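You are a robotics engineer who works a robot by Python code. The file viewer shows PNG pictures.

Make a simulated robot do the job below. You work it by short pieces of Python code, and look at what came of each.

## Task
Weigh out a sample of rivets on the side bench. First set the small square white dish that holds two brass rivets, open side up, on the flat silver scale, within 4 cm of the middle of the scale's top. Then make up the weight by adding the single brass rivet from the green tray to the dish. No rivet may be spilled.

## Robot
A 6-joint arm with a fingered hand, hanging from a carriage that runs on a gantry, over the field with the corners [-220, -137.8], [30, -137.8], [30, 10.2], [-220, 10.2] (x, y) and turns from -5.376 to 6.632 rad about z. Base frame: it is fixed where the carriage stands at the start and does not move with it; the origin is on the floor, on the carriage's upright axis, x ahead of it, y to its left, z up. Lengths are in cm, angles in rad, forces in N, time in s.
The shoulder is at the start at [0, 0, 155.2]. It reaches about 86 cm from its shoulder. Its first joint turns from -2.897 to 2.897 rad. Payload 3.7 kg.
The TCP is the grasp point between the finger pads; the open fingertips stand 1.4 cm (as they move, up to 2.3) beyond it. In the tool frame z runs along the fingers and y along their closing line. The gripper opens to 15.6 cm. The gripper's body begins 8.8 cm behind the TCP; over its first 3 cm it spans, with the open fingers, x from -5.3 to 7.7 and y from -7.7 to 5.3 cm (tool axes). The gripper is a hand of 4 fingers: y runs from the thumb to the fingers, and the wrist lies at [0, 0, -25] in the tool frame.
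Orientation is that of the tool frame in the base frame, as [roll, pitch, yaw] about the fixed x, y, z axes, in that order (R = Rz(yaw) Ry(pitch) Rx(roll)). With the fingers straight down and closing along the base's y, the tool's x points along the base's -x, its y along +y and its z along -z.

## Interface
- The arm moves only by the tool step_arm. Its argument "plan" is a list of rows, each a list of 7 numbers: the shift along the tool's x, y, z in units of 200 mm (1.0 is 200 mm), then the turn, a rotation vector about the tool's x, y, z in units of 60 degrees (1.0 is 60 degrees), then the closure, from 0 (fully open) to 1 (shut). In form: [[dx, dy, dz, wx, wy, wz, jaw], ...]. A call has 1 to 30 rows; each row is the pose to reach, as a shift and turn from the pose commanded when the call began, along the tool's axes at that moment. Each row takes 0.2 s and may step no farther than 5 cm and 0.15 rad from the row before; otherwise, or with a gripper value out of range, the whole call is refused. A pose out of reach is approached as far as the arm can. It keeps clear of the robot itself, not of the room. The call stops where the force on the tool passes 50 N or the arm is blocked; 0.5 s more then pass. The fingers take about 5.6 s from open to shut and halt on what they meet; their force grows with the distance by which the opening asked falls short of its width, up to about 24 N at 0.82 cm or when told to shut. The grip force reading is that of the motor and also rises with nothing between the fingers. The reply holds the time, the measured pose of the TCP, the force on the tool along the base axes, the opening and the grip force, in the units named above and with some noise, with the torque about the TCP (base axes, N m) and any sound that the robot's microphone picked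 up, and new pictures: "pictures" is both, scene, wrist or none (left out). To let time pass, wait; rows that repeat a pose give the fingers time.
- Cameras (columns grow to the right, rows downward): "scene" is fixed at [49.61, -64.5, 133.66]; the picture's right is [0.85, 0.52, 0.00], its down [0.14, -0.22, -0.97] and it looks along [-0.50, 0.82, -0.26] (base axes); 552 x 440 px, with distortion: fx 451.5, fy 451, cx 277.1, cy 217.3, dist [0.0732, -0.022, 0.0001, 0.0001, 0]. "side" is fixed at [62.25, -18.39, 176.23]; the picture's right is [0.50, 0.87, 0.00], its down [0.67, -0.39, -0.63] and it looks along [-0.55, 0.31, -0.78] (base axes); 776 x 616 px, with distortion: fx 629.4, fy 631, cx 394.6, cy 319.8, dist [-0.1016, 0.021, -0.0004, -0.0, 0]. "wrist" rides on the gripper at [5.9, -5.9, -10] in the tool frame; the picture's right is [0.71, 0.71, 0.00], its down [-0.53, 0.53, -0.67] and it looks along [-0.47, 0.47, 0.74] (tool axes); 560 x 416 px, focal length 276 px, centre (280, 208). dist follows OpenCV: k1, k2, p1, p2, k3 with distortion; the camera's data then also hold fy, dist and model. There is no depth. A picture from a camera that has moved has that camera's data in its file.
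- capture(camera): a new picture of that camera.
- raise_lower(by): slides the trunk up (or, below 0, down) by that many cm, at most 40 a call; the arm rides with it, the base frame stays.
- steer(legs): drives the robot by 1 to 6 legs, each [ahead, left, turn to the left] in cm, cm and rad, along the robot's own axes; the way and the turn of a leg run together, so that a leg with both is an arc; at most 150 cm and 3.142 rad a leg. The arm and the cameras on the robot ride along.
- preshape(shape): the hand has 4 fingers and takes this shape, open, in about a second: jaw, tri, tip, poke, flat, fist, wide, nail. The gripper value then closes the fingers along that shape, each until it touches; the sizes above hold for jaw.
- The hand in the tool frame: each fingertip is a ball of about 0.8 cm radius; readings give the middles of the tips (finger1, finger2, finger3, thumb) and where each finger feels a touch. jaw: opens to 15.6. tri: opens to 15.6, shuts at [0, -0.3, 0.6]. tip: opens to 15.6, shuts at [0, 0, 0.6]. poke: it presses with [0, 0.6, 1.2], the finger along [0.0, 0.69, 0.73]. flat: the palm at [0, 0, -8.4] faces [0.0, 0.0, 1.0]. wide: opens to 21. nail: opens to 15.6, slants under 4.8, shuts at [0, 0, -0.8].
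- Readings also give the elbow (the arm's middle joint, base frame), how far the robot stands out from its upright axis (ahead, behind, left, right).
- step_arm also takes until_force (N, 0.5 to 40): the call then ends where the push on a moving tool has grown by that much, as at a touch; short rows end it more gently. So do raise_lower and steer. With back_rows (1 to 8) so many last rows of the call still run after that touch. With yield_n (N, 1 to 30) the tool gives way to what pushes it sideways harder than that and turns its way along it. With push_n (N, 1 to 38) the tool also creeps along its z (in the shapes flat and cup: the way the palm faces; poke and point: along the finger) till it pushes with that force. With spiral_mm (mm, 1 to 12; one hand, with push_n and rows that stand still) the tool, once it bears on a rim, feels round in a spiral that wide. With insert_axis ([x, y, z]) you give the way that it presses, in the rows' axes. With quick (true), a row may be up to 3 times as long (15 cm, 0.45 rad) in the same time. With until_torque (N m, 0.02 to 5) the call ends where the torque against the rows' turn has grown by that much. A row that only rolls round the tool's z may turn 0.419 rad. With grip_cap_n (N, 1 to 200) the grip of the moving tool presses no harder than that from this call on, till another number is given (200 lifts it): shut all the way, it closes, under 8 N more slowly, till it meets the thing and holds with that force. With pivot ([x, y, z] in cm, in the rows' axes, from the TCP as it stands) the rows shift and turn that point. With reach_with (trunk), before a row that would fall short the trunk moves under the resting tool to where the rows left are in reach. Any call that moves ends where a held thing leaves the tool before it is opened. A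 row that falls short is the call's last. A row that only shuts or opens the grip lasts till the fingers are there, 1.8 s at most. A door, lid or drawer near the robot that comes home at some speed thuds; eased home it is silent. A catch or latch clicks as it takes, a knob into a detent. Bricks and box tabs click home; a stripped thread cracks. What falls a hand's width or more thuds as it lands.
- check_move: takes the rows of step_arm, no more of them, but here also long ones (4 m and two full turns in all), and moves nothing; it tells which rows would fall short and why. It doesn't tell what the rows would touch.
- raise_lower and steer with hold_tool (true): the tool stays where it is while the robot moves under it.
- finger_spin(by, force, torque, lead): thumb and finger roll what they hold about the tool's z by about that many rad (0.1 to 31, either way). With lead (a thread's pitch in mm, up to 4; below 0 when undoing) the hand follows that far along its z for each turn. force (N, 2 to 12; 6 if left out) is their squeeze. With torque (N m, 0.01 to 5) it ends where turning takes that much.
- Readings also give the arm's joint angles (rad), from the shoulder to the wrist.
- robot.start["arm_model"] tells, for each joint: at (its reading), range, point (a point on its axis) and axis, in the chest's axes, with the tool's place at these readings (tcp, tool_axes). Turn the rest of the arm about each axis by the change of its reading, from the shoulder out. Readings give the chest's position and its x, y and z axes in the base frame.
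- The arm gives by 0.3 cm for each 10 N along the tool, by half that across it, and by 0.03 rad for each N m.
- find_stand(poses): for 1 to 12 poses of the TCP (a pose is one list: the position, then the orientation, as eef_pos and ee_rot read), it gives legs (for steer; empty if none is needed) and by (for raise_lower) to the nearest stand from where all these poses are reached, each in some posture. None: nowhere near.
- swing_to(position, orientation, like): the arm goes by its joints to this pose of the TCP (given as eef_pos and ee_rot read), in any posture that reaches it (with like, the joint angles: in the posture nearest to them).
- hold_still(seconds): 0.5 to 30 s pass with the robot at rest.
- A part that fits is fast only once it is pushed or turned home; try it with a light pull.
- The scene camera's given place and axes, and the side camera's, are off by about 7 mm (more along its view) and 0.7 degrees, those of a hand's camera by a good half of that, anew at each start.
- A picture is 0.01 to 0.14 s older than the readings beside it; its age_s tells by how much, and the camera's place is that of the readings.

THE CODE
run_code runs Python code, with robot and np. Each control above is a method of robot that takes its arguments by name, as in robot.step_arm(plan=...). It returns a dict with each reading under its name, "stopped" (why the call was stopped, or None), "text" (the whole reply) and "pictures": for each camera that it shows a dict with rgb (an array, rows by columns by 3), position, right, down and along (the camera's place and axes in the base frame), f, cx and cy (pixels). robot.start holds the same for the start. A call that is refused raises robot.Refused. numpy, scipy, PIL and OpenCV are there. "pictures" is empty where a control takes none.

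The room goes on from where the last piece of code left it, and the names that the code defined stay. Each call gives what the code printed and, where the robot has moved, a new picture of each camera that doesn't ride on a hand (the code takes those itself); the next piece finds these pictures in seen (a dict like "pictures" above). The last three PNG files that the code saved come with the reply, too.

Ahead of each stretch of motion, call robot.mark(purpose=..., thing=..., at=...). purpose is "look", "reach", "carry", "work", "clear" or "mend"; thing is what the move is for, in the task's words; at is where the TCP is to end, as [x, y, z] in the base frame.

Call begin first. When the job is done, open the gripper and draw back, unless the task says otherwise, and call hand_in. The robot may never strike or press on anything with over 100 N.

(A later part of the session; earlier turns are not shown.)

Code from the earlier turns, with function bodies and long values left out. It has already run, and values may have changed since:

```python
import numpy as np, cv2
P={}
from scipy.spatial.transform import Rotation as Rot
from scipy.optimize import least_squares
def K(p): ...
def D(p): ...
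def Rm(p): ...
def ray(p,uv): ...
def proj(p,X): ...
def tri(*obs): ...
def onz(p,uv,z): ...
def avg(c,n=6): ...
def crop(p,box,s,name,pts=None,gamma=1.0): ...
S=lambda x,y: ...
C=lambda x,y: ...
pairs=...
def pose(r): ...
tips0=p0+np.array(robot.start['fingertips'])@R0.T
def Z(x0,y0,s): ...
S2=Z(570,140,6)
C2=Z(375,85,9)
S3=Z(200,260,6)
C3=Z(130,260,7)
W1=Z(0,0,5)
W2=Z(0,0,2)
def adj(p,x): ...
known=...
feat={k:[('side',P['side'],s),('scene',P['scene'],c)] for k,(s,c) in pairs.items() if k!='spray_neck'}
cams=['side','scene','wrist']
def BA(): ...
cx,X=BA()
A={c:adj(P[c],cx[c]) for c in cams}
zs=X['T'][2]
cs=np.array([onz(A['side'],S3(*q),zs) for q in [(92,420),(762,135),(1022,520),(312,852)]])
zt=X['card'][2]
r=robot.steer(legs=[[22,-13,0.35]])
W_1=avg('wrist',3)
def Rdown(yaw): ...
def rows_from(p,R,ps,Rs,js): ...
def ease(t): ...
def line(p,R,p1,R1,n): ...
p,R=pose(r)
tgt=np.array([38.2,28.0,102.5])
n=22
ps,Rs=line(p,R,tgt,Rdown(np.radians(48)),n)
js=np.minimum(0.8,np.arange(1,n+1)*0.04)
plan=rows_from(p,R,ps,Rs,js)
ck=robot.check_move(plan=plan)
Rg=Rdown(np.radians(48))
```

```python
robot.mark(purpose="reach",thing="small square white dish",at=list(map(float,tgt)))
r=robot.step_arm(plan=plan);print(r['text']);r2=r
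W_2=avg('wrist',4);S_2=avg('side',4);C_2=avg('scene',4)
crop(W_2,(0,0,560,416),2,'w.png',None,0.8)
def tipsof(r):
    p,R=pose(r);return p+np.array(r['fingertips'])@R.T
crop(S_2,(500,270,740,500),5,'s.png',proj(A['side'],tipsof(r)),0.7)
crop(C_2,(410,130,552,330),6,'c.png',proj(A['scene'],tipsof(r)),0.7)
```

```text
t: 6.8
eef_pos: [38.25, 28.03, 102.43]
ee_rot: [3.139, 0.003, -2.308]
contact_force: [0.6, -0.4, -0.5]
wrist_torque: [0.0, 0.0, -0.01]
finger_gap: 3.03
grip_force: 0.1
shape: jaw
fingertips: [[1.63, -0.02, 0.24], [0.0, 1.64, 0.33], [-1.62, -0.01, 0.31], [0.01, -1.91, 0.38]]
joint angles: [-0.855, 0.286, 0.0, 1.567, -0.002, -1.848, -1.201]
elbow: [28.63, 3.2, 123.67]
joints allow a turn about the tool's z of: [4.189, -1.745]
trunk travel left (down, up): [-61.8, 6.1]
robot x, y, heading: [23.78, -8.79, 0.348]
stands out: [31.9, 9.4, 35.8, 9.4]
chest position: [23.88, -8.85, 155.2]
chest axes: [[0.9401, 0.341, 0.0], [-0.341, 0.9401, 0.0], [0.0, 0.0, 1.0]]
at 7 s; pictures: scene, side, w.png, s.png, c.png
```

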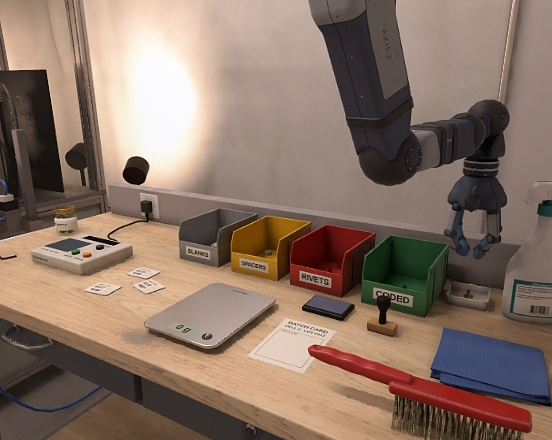

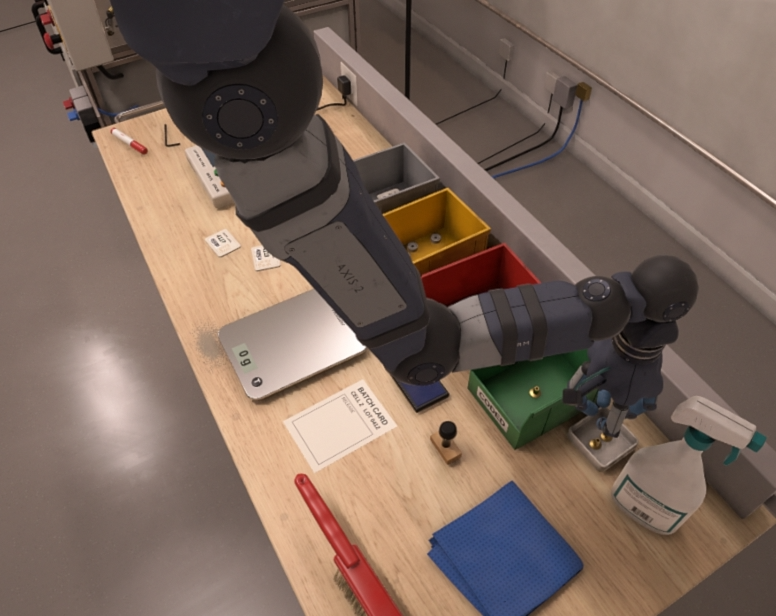

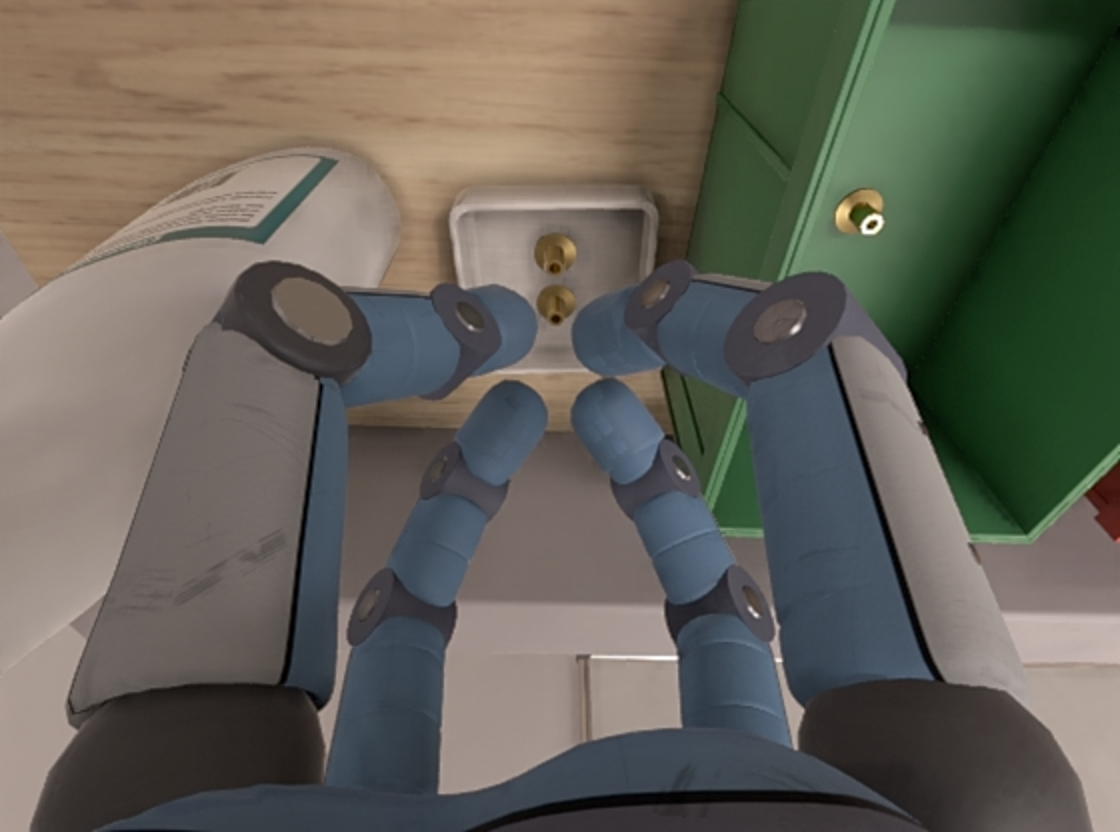

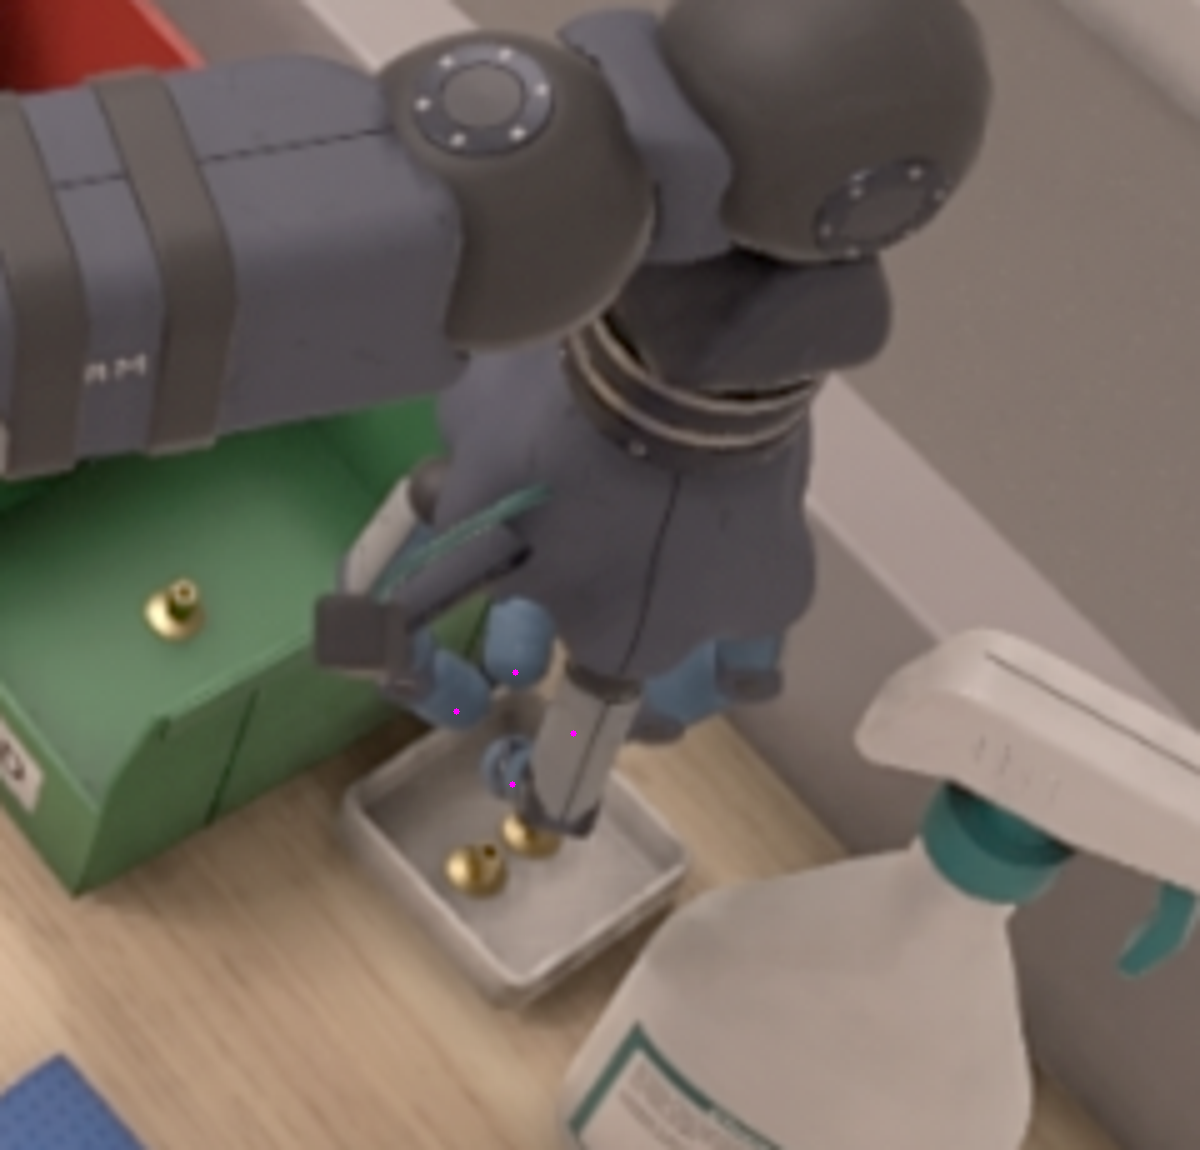

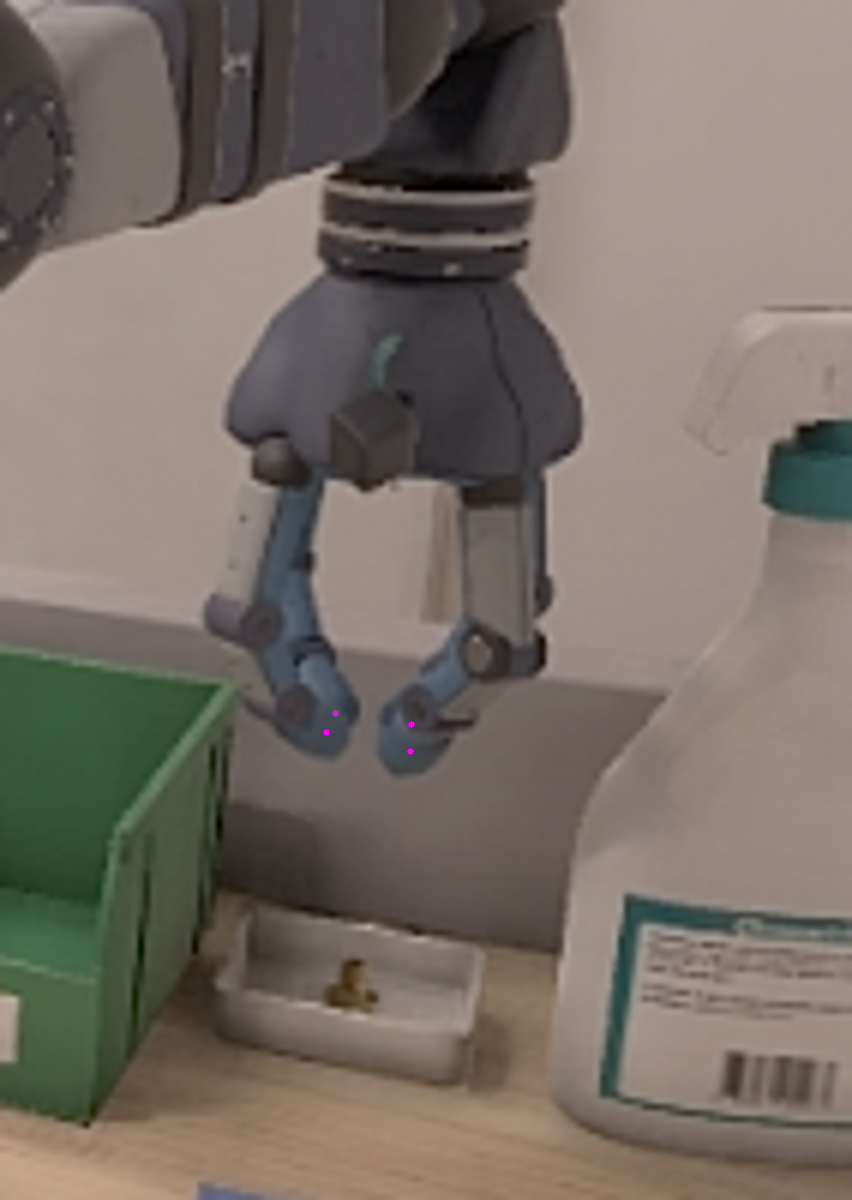

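```python
crop(W_2,(210,75,350,230),8,'w.png',proj(adj(W_2,cx['wrist']),tipsof(r2)),0.8)
crop(W_2,(330,70,540,290),5,'w2.png',None,0.7)
crop(W_1,(130,0,300,70),7,'w1.png',None,0.8)
```

```text
at 7 s; pictures: w.png, w2.png, w1.png
```

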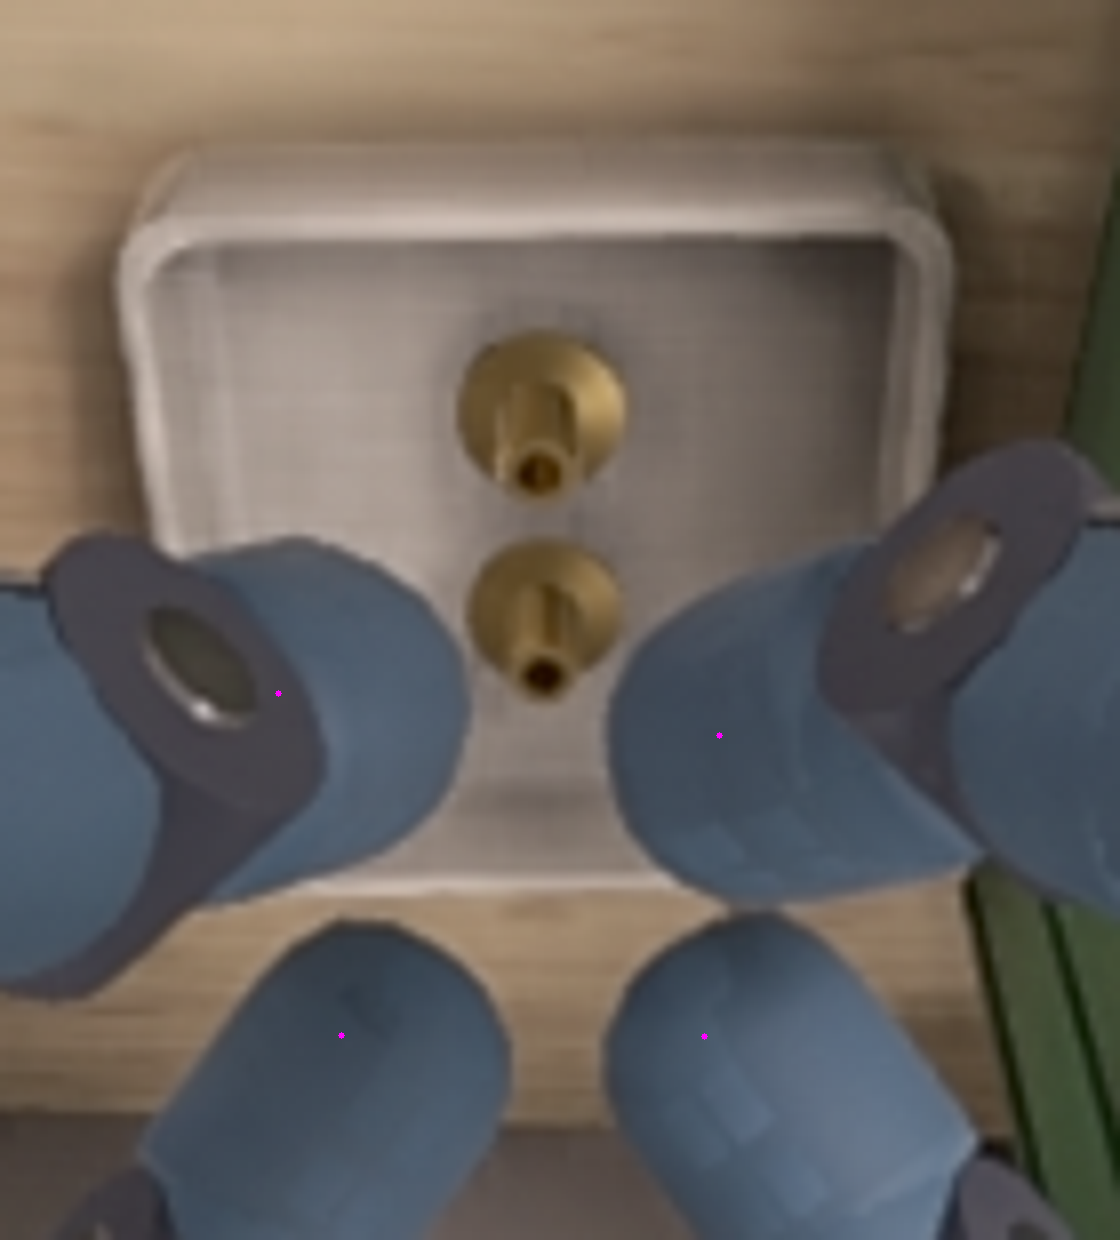

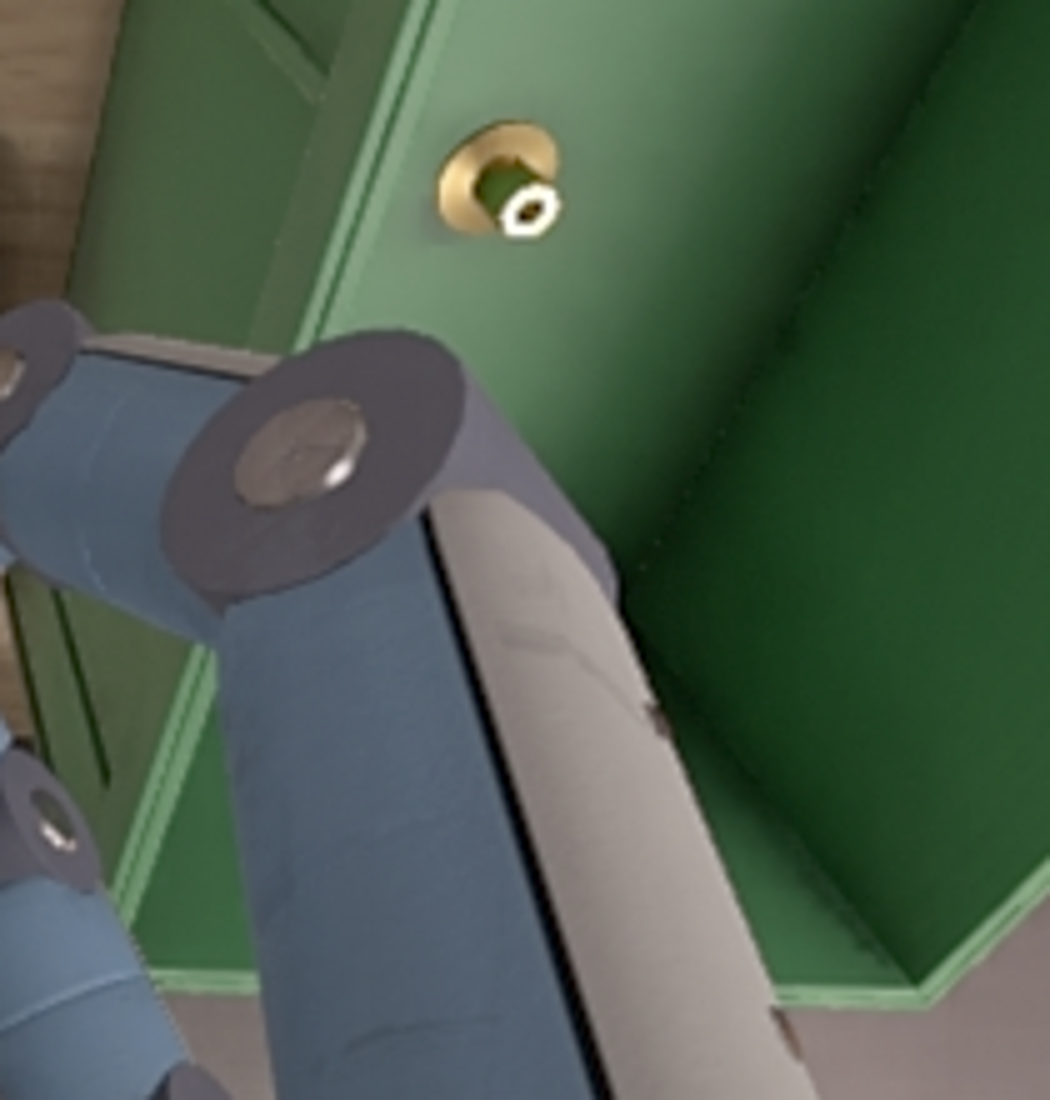

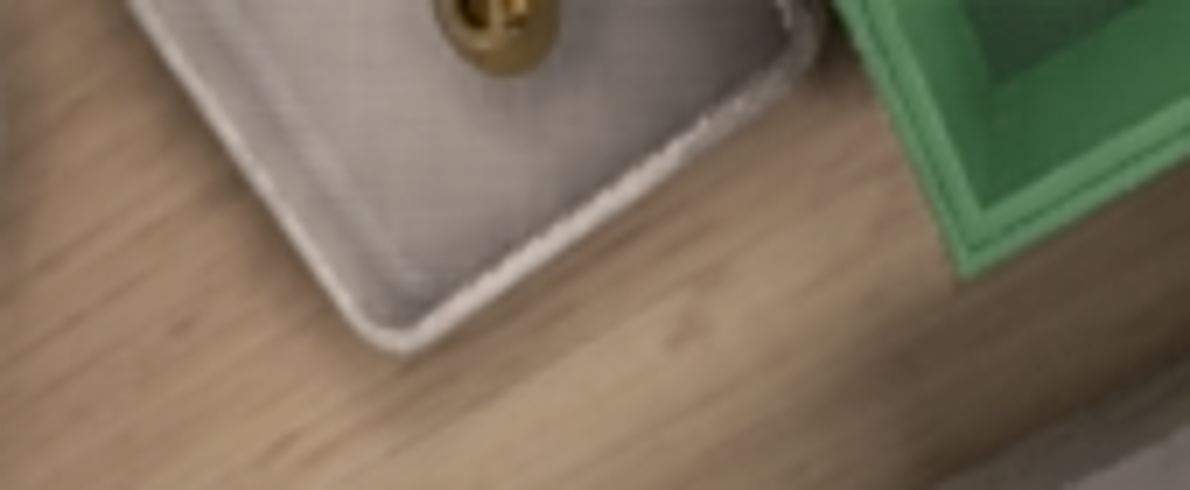

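```python
Wa=Z(210,75,8);Wb=Z(330,70,5);Wc=Z(130,0,7);Sa=Z(500,270,5);Ca=Z(410,130,6)
t2=tipsof(r2)
known+=[('wrist',W_2,Wa(295,712),t2[3],2.5),('wrist',W_2,Wa(372,1060),t2[2],2.5),('wrist',W_2,Wa(745,1052),t2[1],2.5),('wrist',W_2,Wa(775,735),t2[0],2.5),
 ('scene',P['scene'],Ca(408,746),t2[3],.7),('scene',P['scene'],Ca(322,730),t2[0],.7),('side',P['side'],Sa(457,696),t2[0],1.2),('side',P['side'],Sa(517,657),t2[1],1.2)]
feat['rivet_top'].append(('wrist',W_2,Wb(530,210)))
feat['bin_BL_top'].append(('wrist',W_2,Wb(928,1008)))
feat['bin_BR_top'].append(('wrist',W_1,Wc(963,283)))
feat['dishBR'].append(('wrist',W_1,Wc(395,354)))
feat['rivA']=[('wrist',W_2,Wa(538,473)),('side',P['side'],S(632,641))]
feat['rivB']=[('wrist',W_2,Wa(543,677)),('side',P['side'],S(677,609)),('wrist',P['wrist'],W1(667,374)),('wrist',W_1,Wc(472,8))]
cx,X=BA();A={c:adj(P[c],cx[c]) for c in cams}
w=adj(W_2,cx['wrist']);zr=np.mean([X[k][2] for k in ['dishFL','dishFR','dishBR','dishBL']]);print(zr)
for n_,q in [('front in L',(230,243)),('front in R',(860,236)),('front out',(540,208)),('side out',(118,290)),('side in',(148,290)),('side2 out',(955,290)),('back out',(540,895)),('back in',(540,876))]:
    print(n_,onz(w,Wa(*q),zr).round(2))
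print('front bottom',onz(w,Wa(540,143),90.1))
print('flange',onz(w,Wa(457,412),90.5),onz(w,Wa(628,412),90.5),'stem',onz(w,Wa(497,470),91.6),onz(w,Wa(580,470),91.6))
```

```text
rms 0.5148652273748884 max 1.564010379070453
side [-0.173 -0.354 -0.748  0.001  0.003 -0.001]
scene [ 0.212  0.569 -0.336  0.01  -0.    -0.008]
wrist [-0.028  0.101 -0.049  0.001 -0.001 -0.002]
bin_FR_bot [32.35 19.61 89.89]
bin_FL_bot [19.4  19.41 89.88]
bin_BL_top [19.31 37.14 99.94]
bin_BR_top [32.71 37.28 99.79]
bin_FL_top [19.17 20.86 99.78]
bin_FR_top [32.46 20.69 99.67]
dishFL [34.63 27.61 92.16]
dishFR [42.3  27.91 92.02]
dishBR [41.75 35.66 92.06]
dishBL [34.27 34.71 92.37]
rivet_top [25.89 28.24 91.57]
stamp [26.86 10.32 95.86]
spray_back [ 46.38  28.09 112.85]
T [  2.21 -10.46  91.64]
zero [ -4.39 -10.28  91.57]
logo [-3.32  7.13 91.62]
card [ 9.21  5.2  89.85]
cardin [10.21  1.23 89.91]
rivA [38.26 30.48 91.91]
rivB [38.12 32.85 91.97]
92.15125289825741
front in L [41.22 28.17 92.15]
front in R [35.36 27.82 92.15]
front out [38.35 27.7  92.15]
side out [42.31 28.67 92.15]
side in [42.02 28.65 92.15]
side2 out [34.39 28.29 92.15]
back out [38.02 35.69 92.15]
back in [38.03 35.41 92.15]
front bottom [38.35497398 27.83990843 90.1       ]
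flange [39.12521649 30.53829469 90.5       ] [37.30781038 30.45152305 90.5       ] stem [38.6741382  30.62454598 91.6       ] [37.81989546 30.5837992  91.6       ]
at 7 s; pictures: none, as the robot has not moved
```

```python
Rg=Rdown(np.radians(48.4))
def go(p1,R1,j,n,**kw):
    global r
    p,R=pose(r);ps,Rs=line(p,R,p1,R1,n)
    r=robot.step_arm(plan=rows_from(p,R,ps,Rs,np.broadcast_to(j,n)),**kw);show(r);return r
def show(r): print('\n'.join(l for l in r['text'].split('\n') if not l.startswith(('chest a','stands','trunk','robot x','joints allow'))),'| stopped:',r['stopped'])
robot.mark(purpose="reach",thing="small square white dish",at=[38.4,27.85,94.2])
go([38.4,27.85,94.2],Rg,0.73,7);r3=r
W_3=avg('wrist',3);C_3=avg('scene',3)
w=adj(W_3,cx['wrist'])
t=tipsof(r);print(t)
crop(W_3,(140,60,420,300),4,'w.png',proj(w,np.r_[t,[[38.4,27.85,92.2],[41.4,28.03,92.2],[35.4,27.67,92.2]]]),0.8)
crop(C_3,(410,200,552,330),8,'c.png',proj(A['scene'],t),0.7)
```

```text
t: 8.6
eef_pos: [38.45, 27.72, 94.44]
ee_rot: [3.141, 0.0, -2.292]
contact_force: [-0.4, 0.0, -0.2]
wrist_torque: [0.0, 0.01, 0.02]
finger_gap: 4.19
grip_force: 0.1
shape: jaw
fingertips: [[2.95, 0.02, 0.66], [0.04, 2.91, 0.71], [-2.87, -0.01, 0.65], [-0.04, -2.89, 0.6]]
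joint angles: [-0.846, 0.286, 0.0, 1.26, -0.005, -1.548, -1.22]
elbow: [28.51, 3.27, 123.61]
chest position: [23.89, -8.85, 155.2] | stopped: None
[[36.4868331  25.51798013 93.78001197]
 [36.23782934 29.61167839 93.73172475]
 [40.35225059 29.86905448 93.78999419]
 [40.64656737 25.84204002 93.83828734]]
at 9 s; pictures: scene, side, w.png, c.png
```

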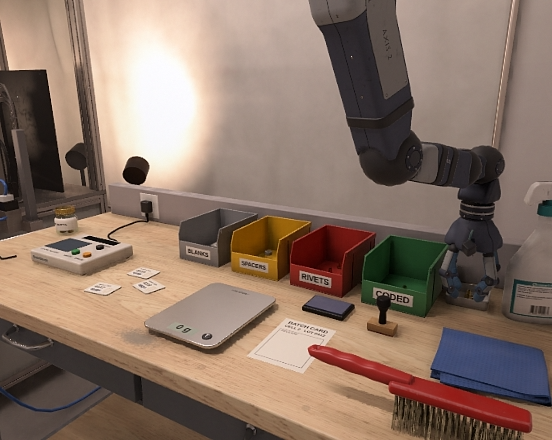

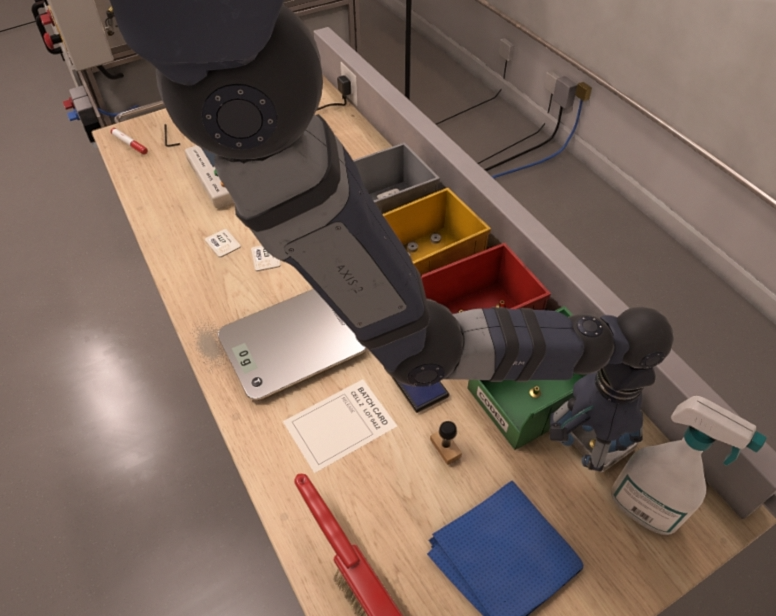

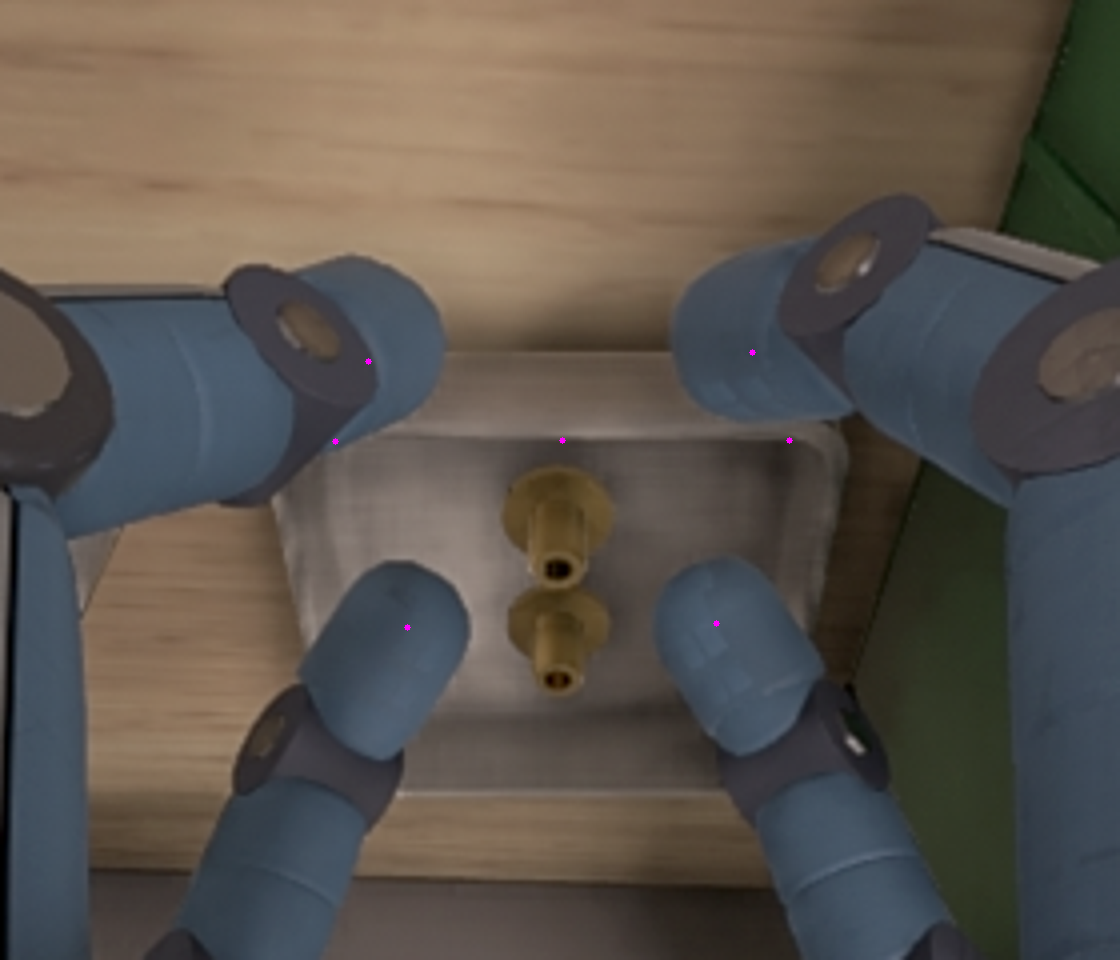

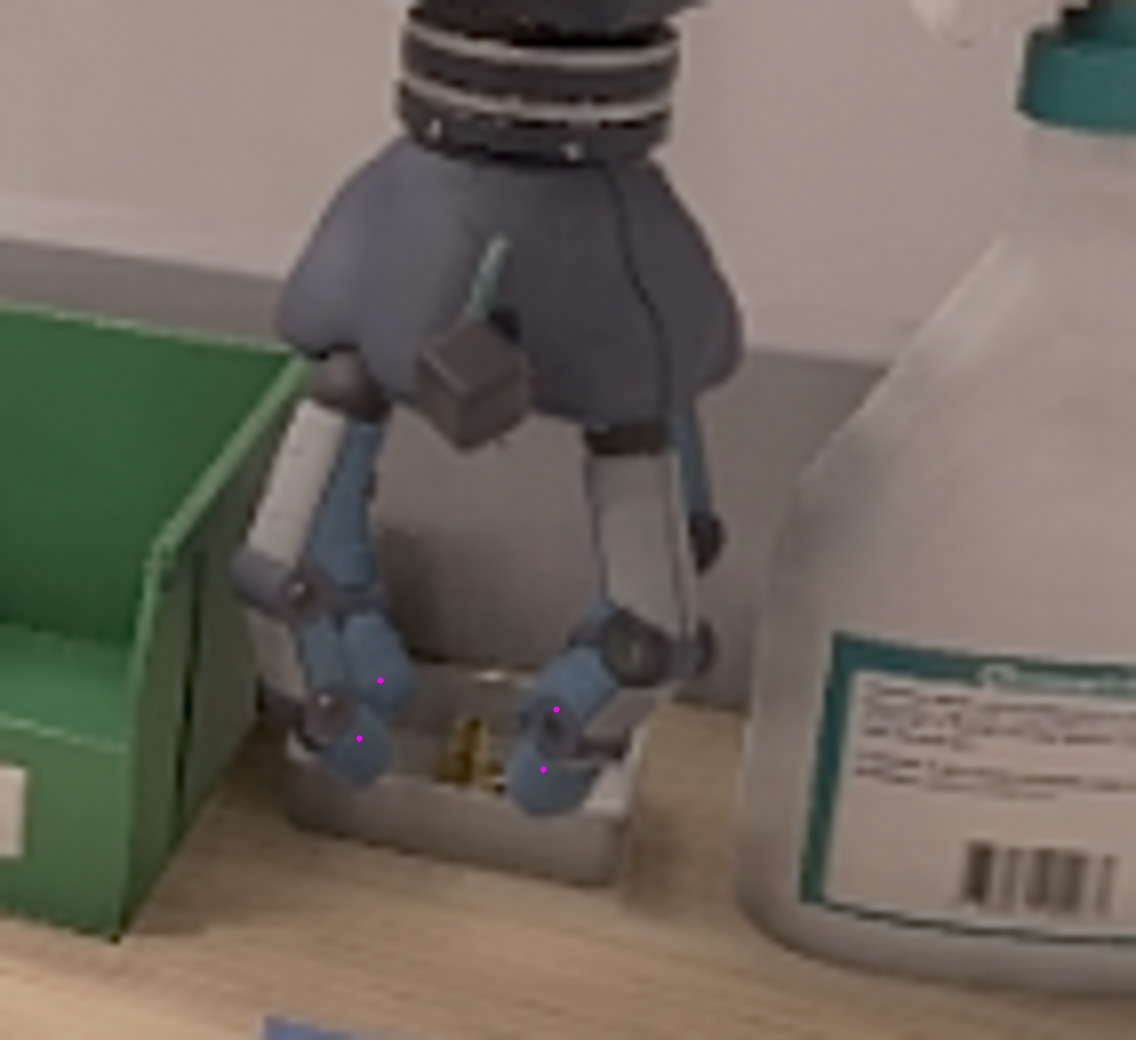

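```python
Wd=Z(140,60,4)
feat['rivA'].append(('wrist',W_3,Wd(557,569)));feat['rivB'].append(('wrist',W_3,Wd(558,679)))
t3=tipsof(r3)
known+=[('wrist',W_3,Wd(401,628),t3[2],2),('wrist',W_3,Wd(722,625),t3[1],2),('wrist',W_3,Wd(758,336),t3[0],3),('wrist',W_3,Wd(358,342),t3[3],3)]
cx,X=BA();A={c:adj(P[c],cx[c]) for c in cams}
w2=adj(W_2,cx['wrist']);w3=adj(W_3,cx['wrist'])
print('rim inner',tri((w2,Wa(537,240)),(w3,Wd(557,438))))
print('bottom',tri((w2,Wa(537,143)),(w3,Wd(557,352))))
print('back',tri((w2,Wa(543,886)),(w3,Wd(560,794))))
for z in (92.2,92.4):print(onz(w3,Wd(557,438),z),onz(w2,Wa(537,240),z))
print(onz(w3,Wd(557,352),90.2))
```

```text
rms 0.5392012254601003 max 1.595607196624087
side [-0.222 -0.389 -0.8    0.002  0.003 -0.   ]
scene [ 0.201  0.569 -0.383  0.01  -0.    -0.008]
wrist [-0.019  0.15   0.043 -0.001 -0.001 -0.002]
bin_FR_bot [32.38 19.6  89.87]
bin_FL_bot [19.41 19.41 89.85]
bin_BL_top [19.31 37.19 99.89]
bin_BR_top [32.72 37.33 99.75]
bin_FL_top [19.17 20.86 99.76]
bin_FR_top [32.48 20.69 99.65]
dishFL [34.65 27.62 92.14]
dishFR [42.32 27.92 92.  ]
dishBR [41.76 35.7  92.  ]
dishBL [34.29 34.73 92.35]
rivet_top [25.88 28.28 91.53]
stamp [26.88 10.31 95.84]
spray_back [ 46.39  28.09 112.85]
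T [  2.21 -10.48  91.61]
zero [ -4.4  -10.3   91.53]
logo [-3.32  7.12 91.58]
card [ 9.22  5.19 89.82]
cardin [10.22  1.21 89.87]
rivA [38.26 30.64 91.61]
rivB [38.14 32.89 91.82]
rim inner (array([38.38942541, 28.29883669, 91.51904341]), [0.05, 0.05])
bottom (array([38.40587811, 28.09979523, 89.49685562]), [0.04, 0.04])
back (array([37.95383146, 35.82370406, 91.81742162]), [0.01, 0.01])
[38.46570112 27.85161164 92.2       ] [38.34602738 28.0239611  92.2       ]
[38.47364388 27.71825759 92.4       ] [38.34775729 27.94508768 92.4       ]
[38.47249302 27.71028711 90.2       ]
at 9 s; pictures: none, as the robot has not moved
```

```python
robot.mark(purpose="reach",thing="small square white dish",at=[38.42,27.87,91.65])
go([38.42,27.87,91.65],Rg,0.765,6,until_force=3);r4=r
W_4=avg('wrist',3);C_4=avg('scene',3)
w=adj(W_4,cx['wrist'])
t=tipsof(r);print(t)
crop(W_4,(140,80,420,340),4,'w.png',proj(w,np.r_[t,[[38.4,27.85,92.1],[41.4,28.03,92.1],[35.4,27.67,92.1]]]),0.7)
crop(C_4,(410,200,552,330),8,'c.png',proj(A['scene'],t),0.7)
```

```text
t: 10.6
eef_pos: [38.39, 28.06, 91.93]
ee_rot: [3.141, 0.0, -2.292]
contact_force: [0.7, 0.1, 1.2]
wrist_torque: [0.02, -0.01, 0.05]
finger_gap: 3.61
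grip_force: 0.1
shape: jaw
fingertips: [[2.57, 0.02, 0.59], [0.07, 2.61, 0.62], [-2.59, -0.07, 0.62], [-0.01, -2.57, 0.57]]
touch: [-, [0.44, 4.7, -0.3], -, -]
joint angles: [-0.85, 0.307, 0.0, 1.134, 0.0, -1.443, -1.22]
elbow: [28.79, 4.08, 123.92]
chest position: [23.89, -8.85, 155.2]
stopped in row 6: the force on the tool changed by as much as was asked; the commanded pose now lies on the row's line, as far along as the tool got | stopped: stopped in row 6: the force on the tool changed by as much as was asked; the commanded pose now lies on the row's line, as far along as the tool got
[[36.67777412 26.1433371  91.34001196]
 [36.38336413 29.73102612 91.31154693]
 [40.15244367 29.95914218 91.30995862]
 [40.32644841 26.37079042 91.35847698]]
at 11 s; pictures: scene, side, w.png, c.png
```

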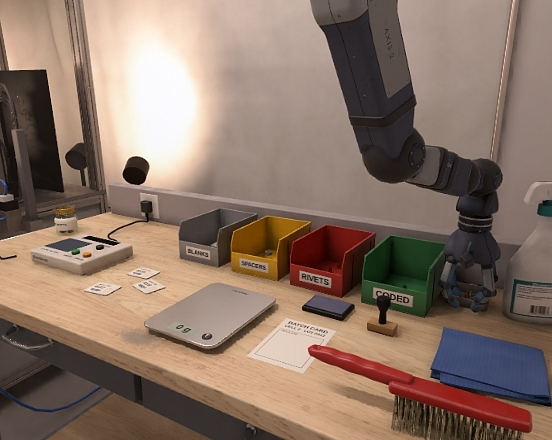

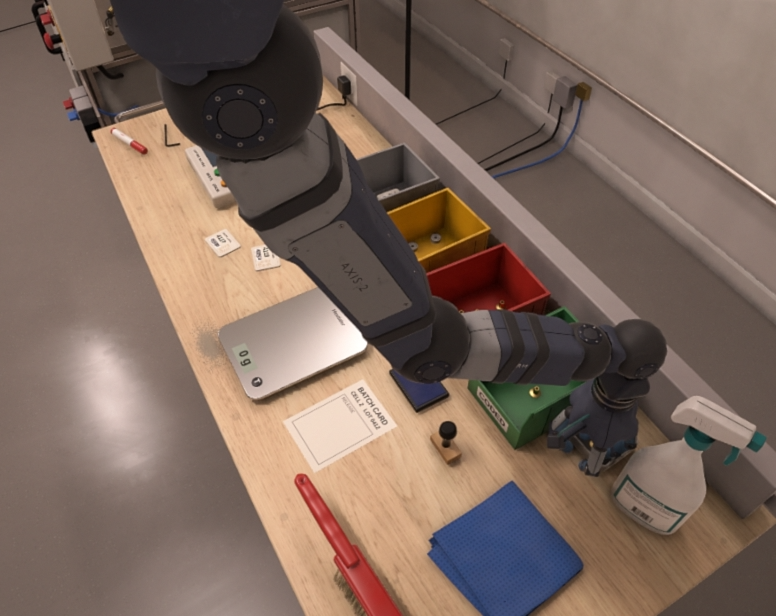

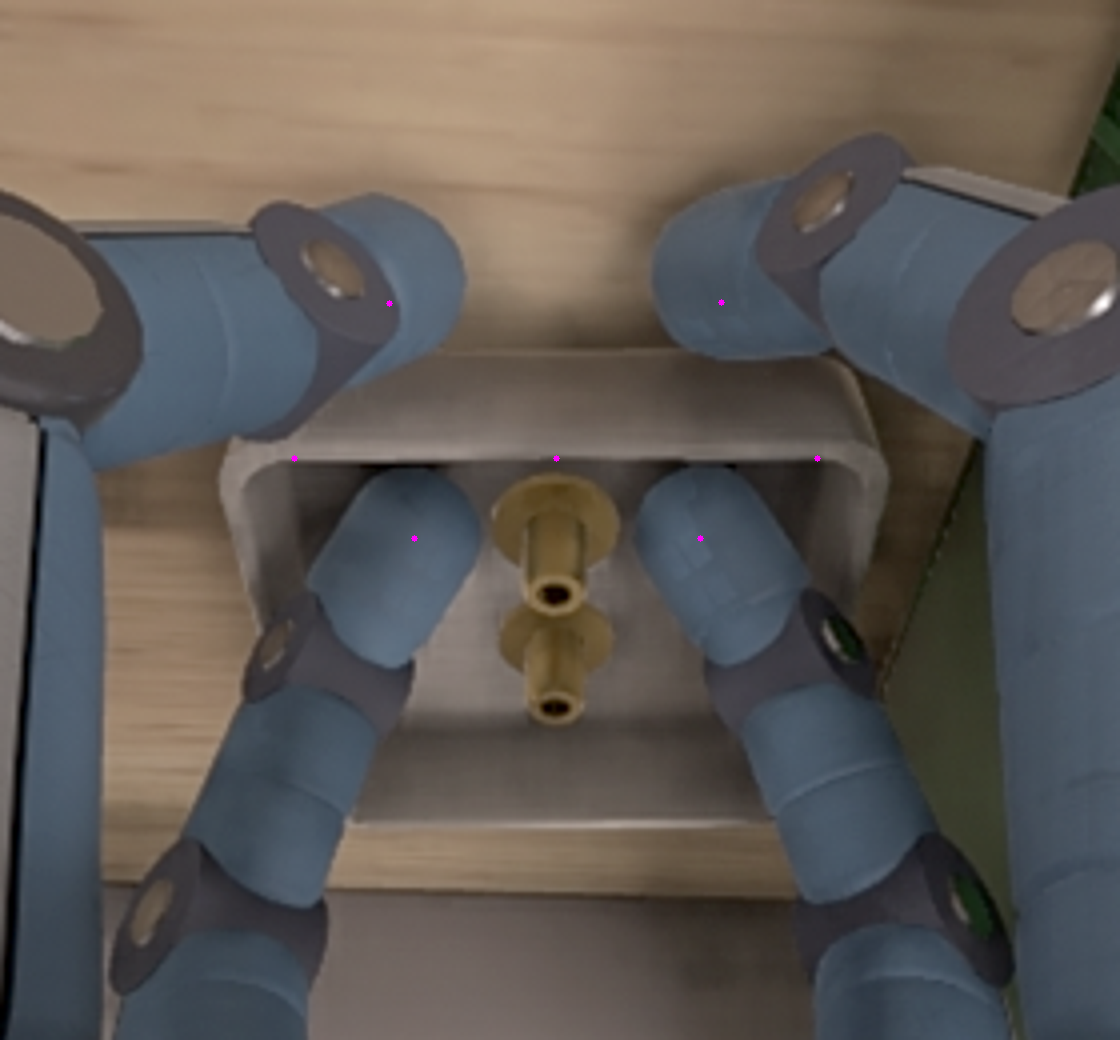

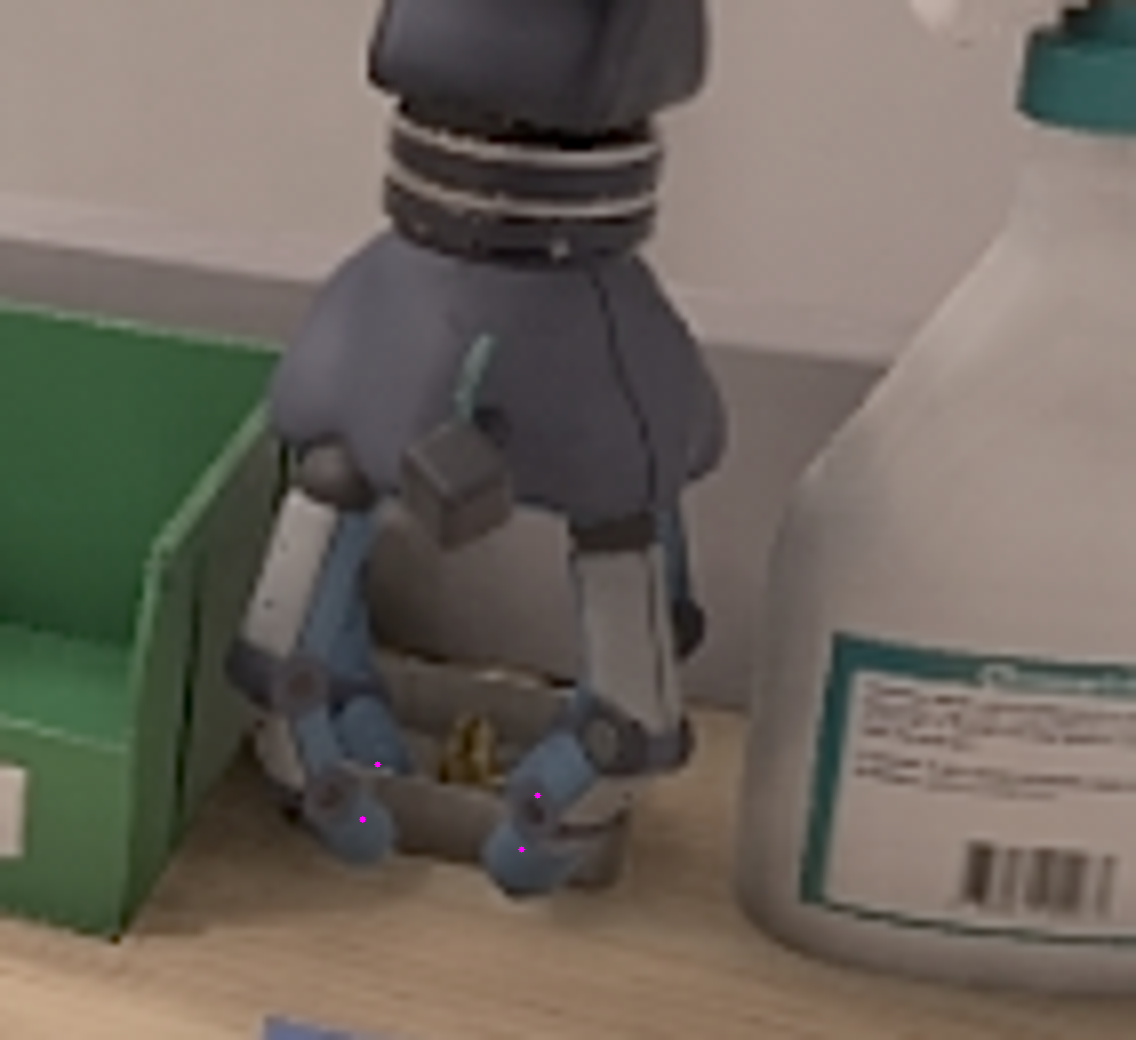

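```python
robot.mark(purpose="reach",thing="small square white dish",at=[38.42,27.85,91.9])
p,R=pose(r)
ps=[p+np.array([0.03,-0.2,-0.03])*a for a in (.5,1,1,1,1)]
r=robot.step_arm(plan=rows_from(p,R,ps,[R]*5,[1]*5),grip_cap_n=14);show(r);r5=r
W_5=avg('wrist',3);C_5=avg('scene',3)
w=adj(W_5,cx['wrist'])
t=tipsof(r);print(t)
crop(W_5,(140,80,420,340),4,'w.png',proj(w,t),0.7)
crop(C_5,(410,200,552,330),8,'c.png',proj(A['scene'],t),0.7)
```

```text
t: 12.1
eef_pos: [38.42, 27.88, 91.79]
ee_rot: [3.141, 0.0, -2.292]
contact_force: [0.1, -0.3, 0.9]
mean force: [-0.25, 0.31, 0.86]
wrist_torque: [0.03, 0.0, 0.02]
finger_gap: 0.55
grip_force: 10.7
shape: jaw
fingertips: [[1.05, -0.1, 0.64], [-0.12, 1.06, 0.61], [-1.08, 0.07, 0.5], [0.03, -1.14, 0.61]]
touch: [[0.54, 0.13, 0.64], [0.2, 0.59, 0.71], [-0.61, -0.2, 0.63], [-0.17, -0.65, 0.65]]
joint angles: [-0.848, 0.304, 0.0, 1.14, -0.002, -1.445, -1.222]
elbow: [28.78, 3.62, 123.89]
chest position: [23.88, -8.85, 155.2] | stopped: None
[[37.8015127  27.02565947 91.14994085]
 [37.70289114 28.67026643 91.18062832]
 [39.08031891 28.73750831 91.29004157]
 [39.25607278 27.10497889 91.17932448]]
at 12 s; pictures: scene, side, w.png, c.png
```

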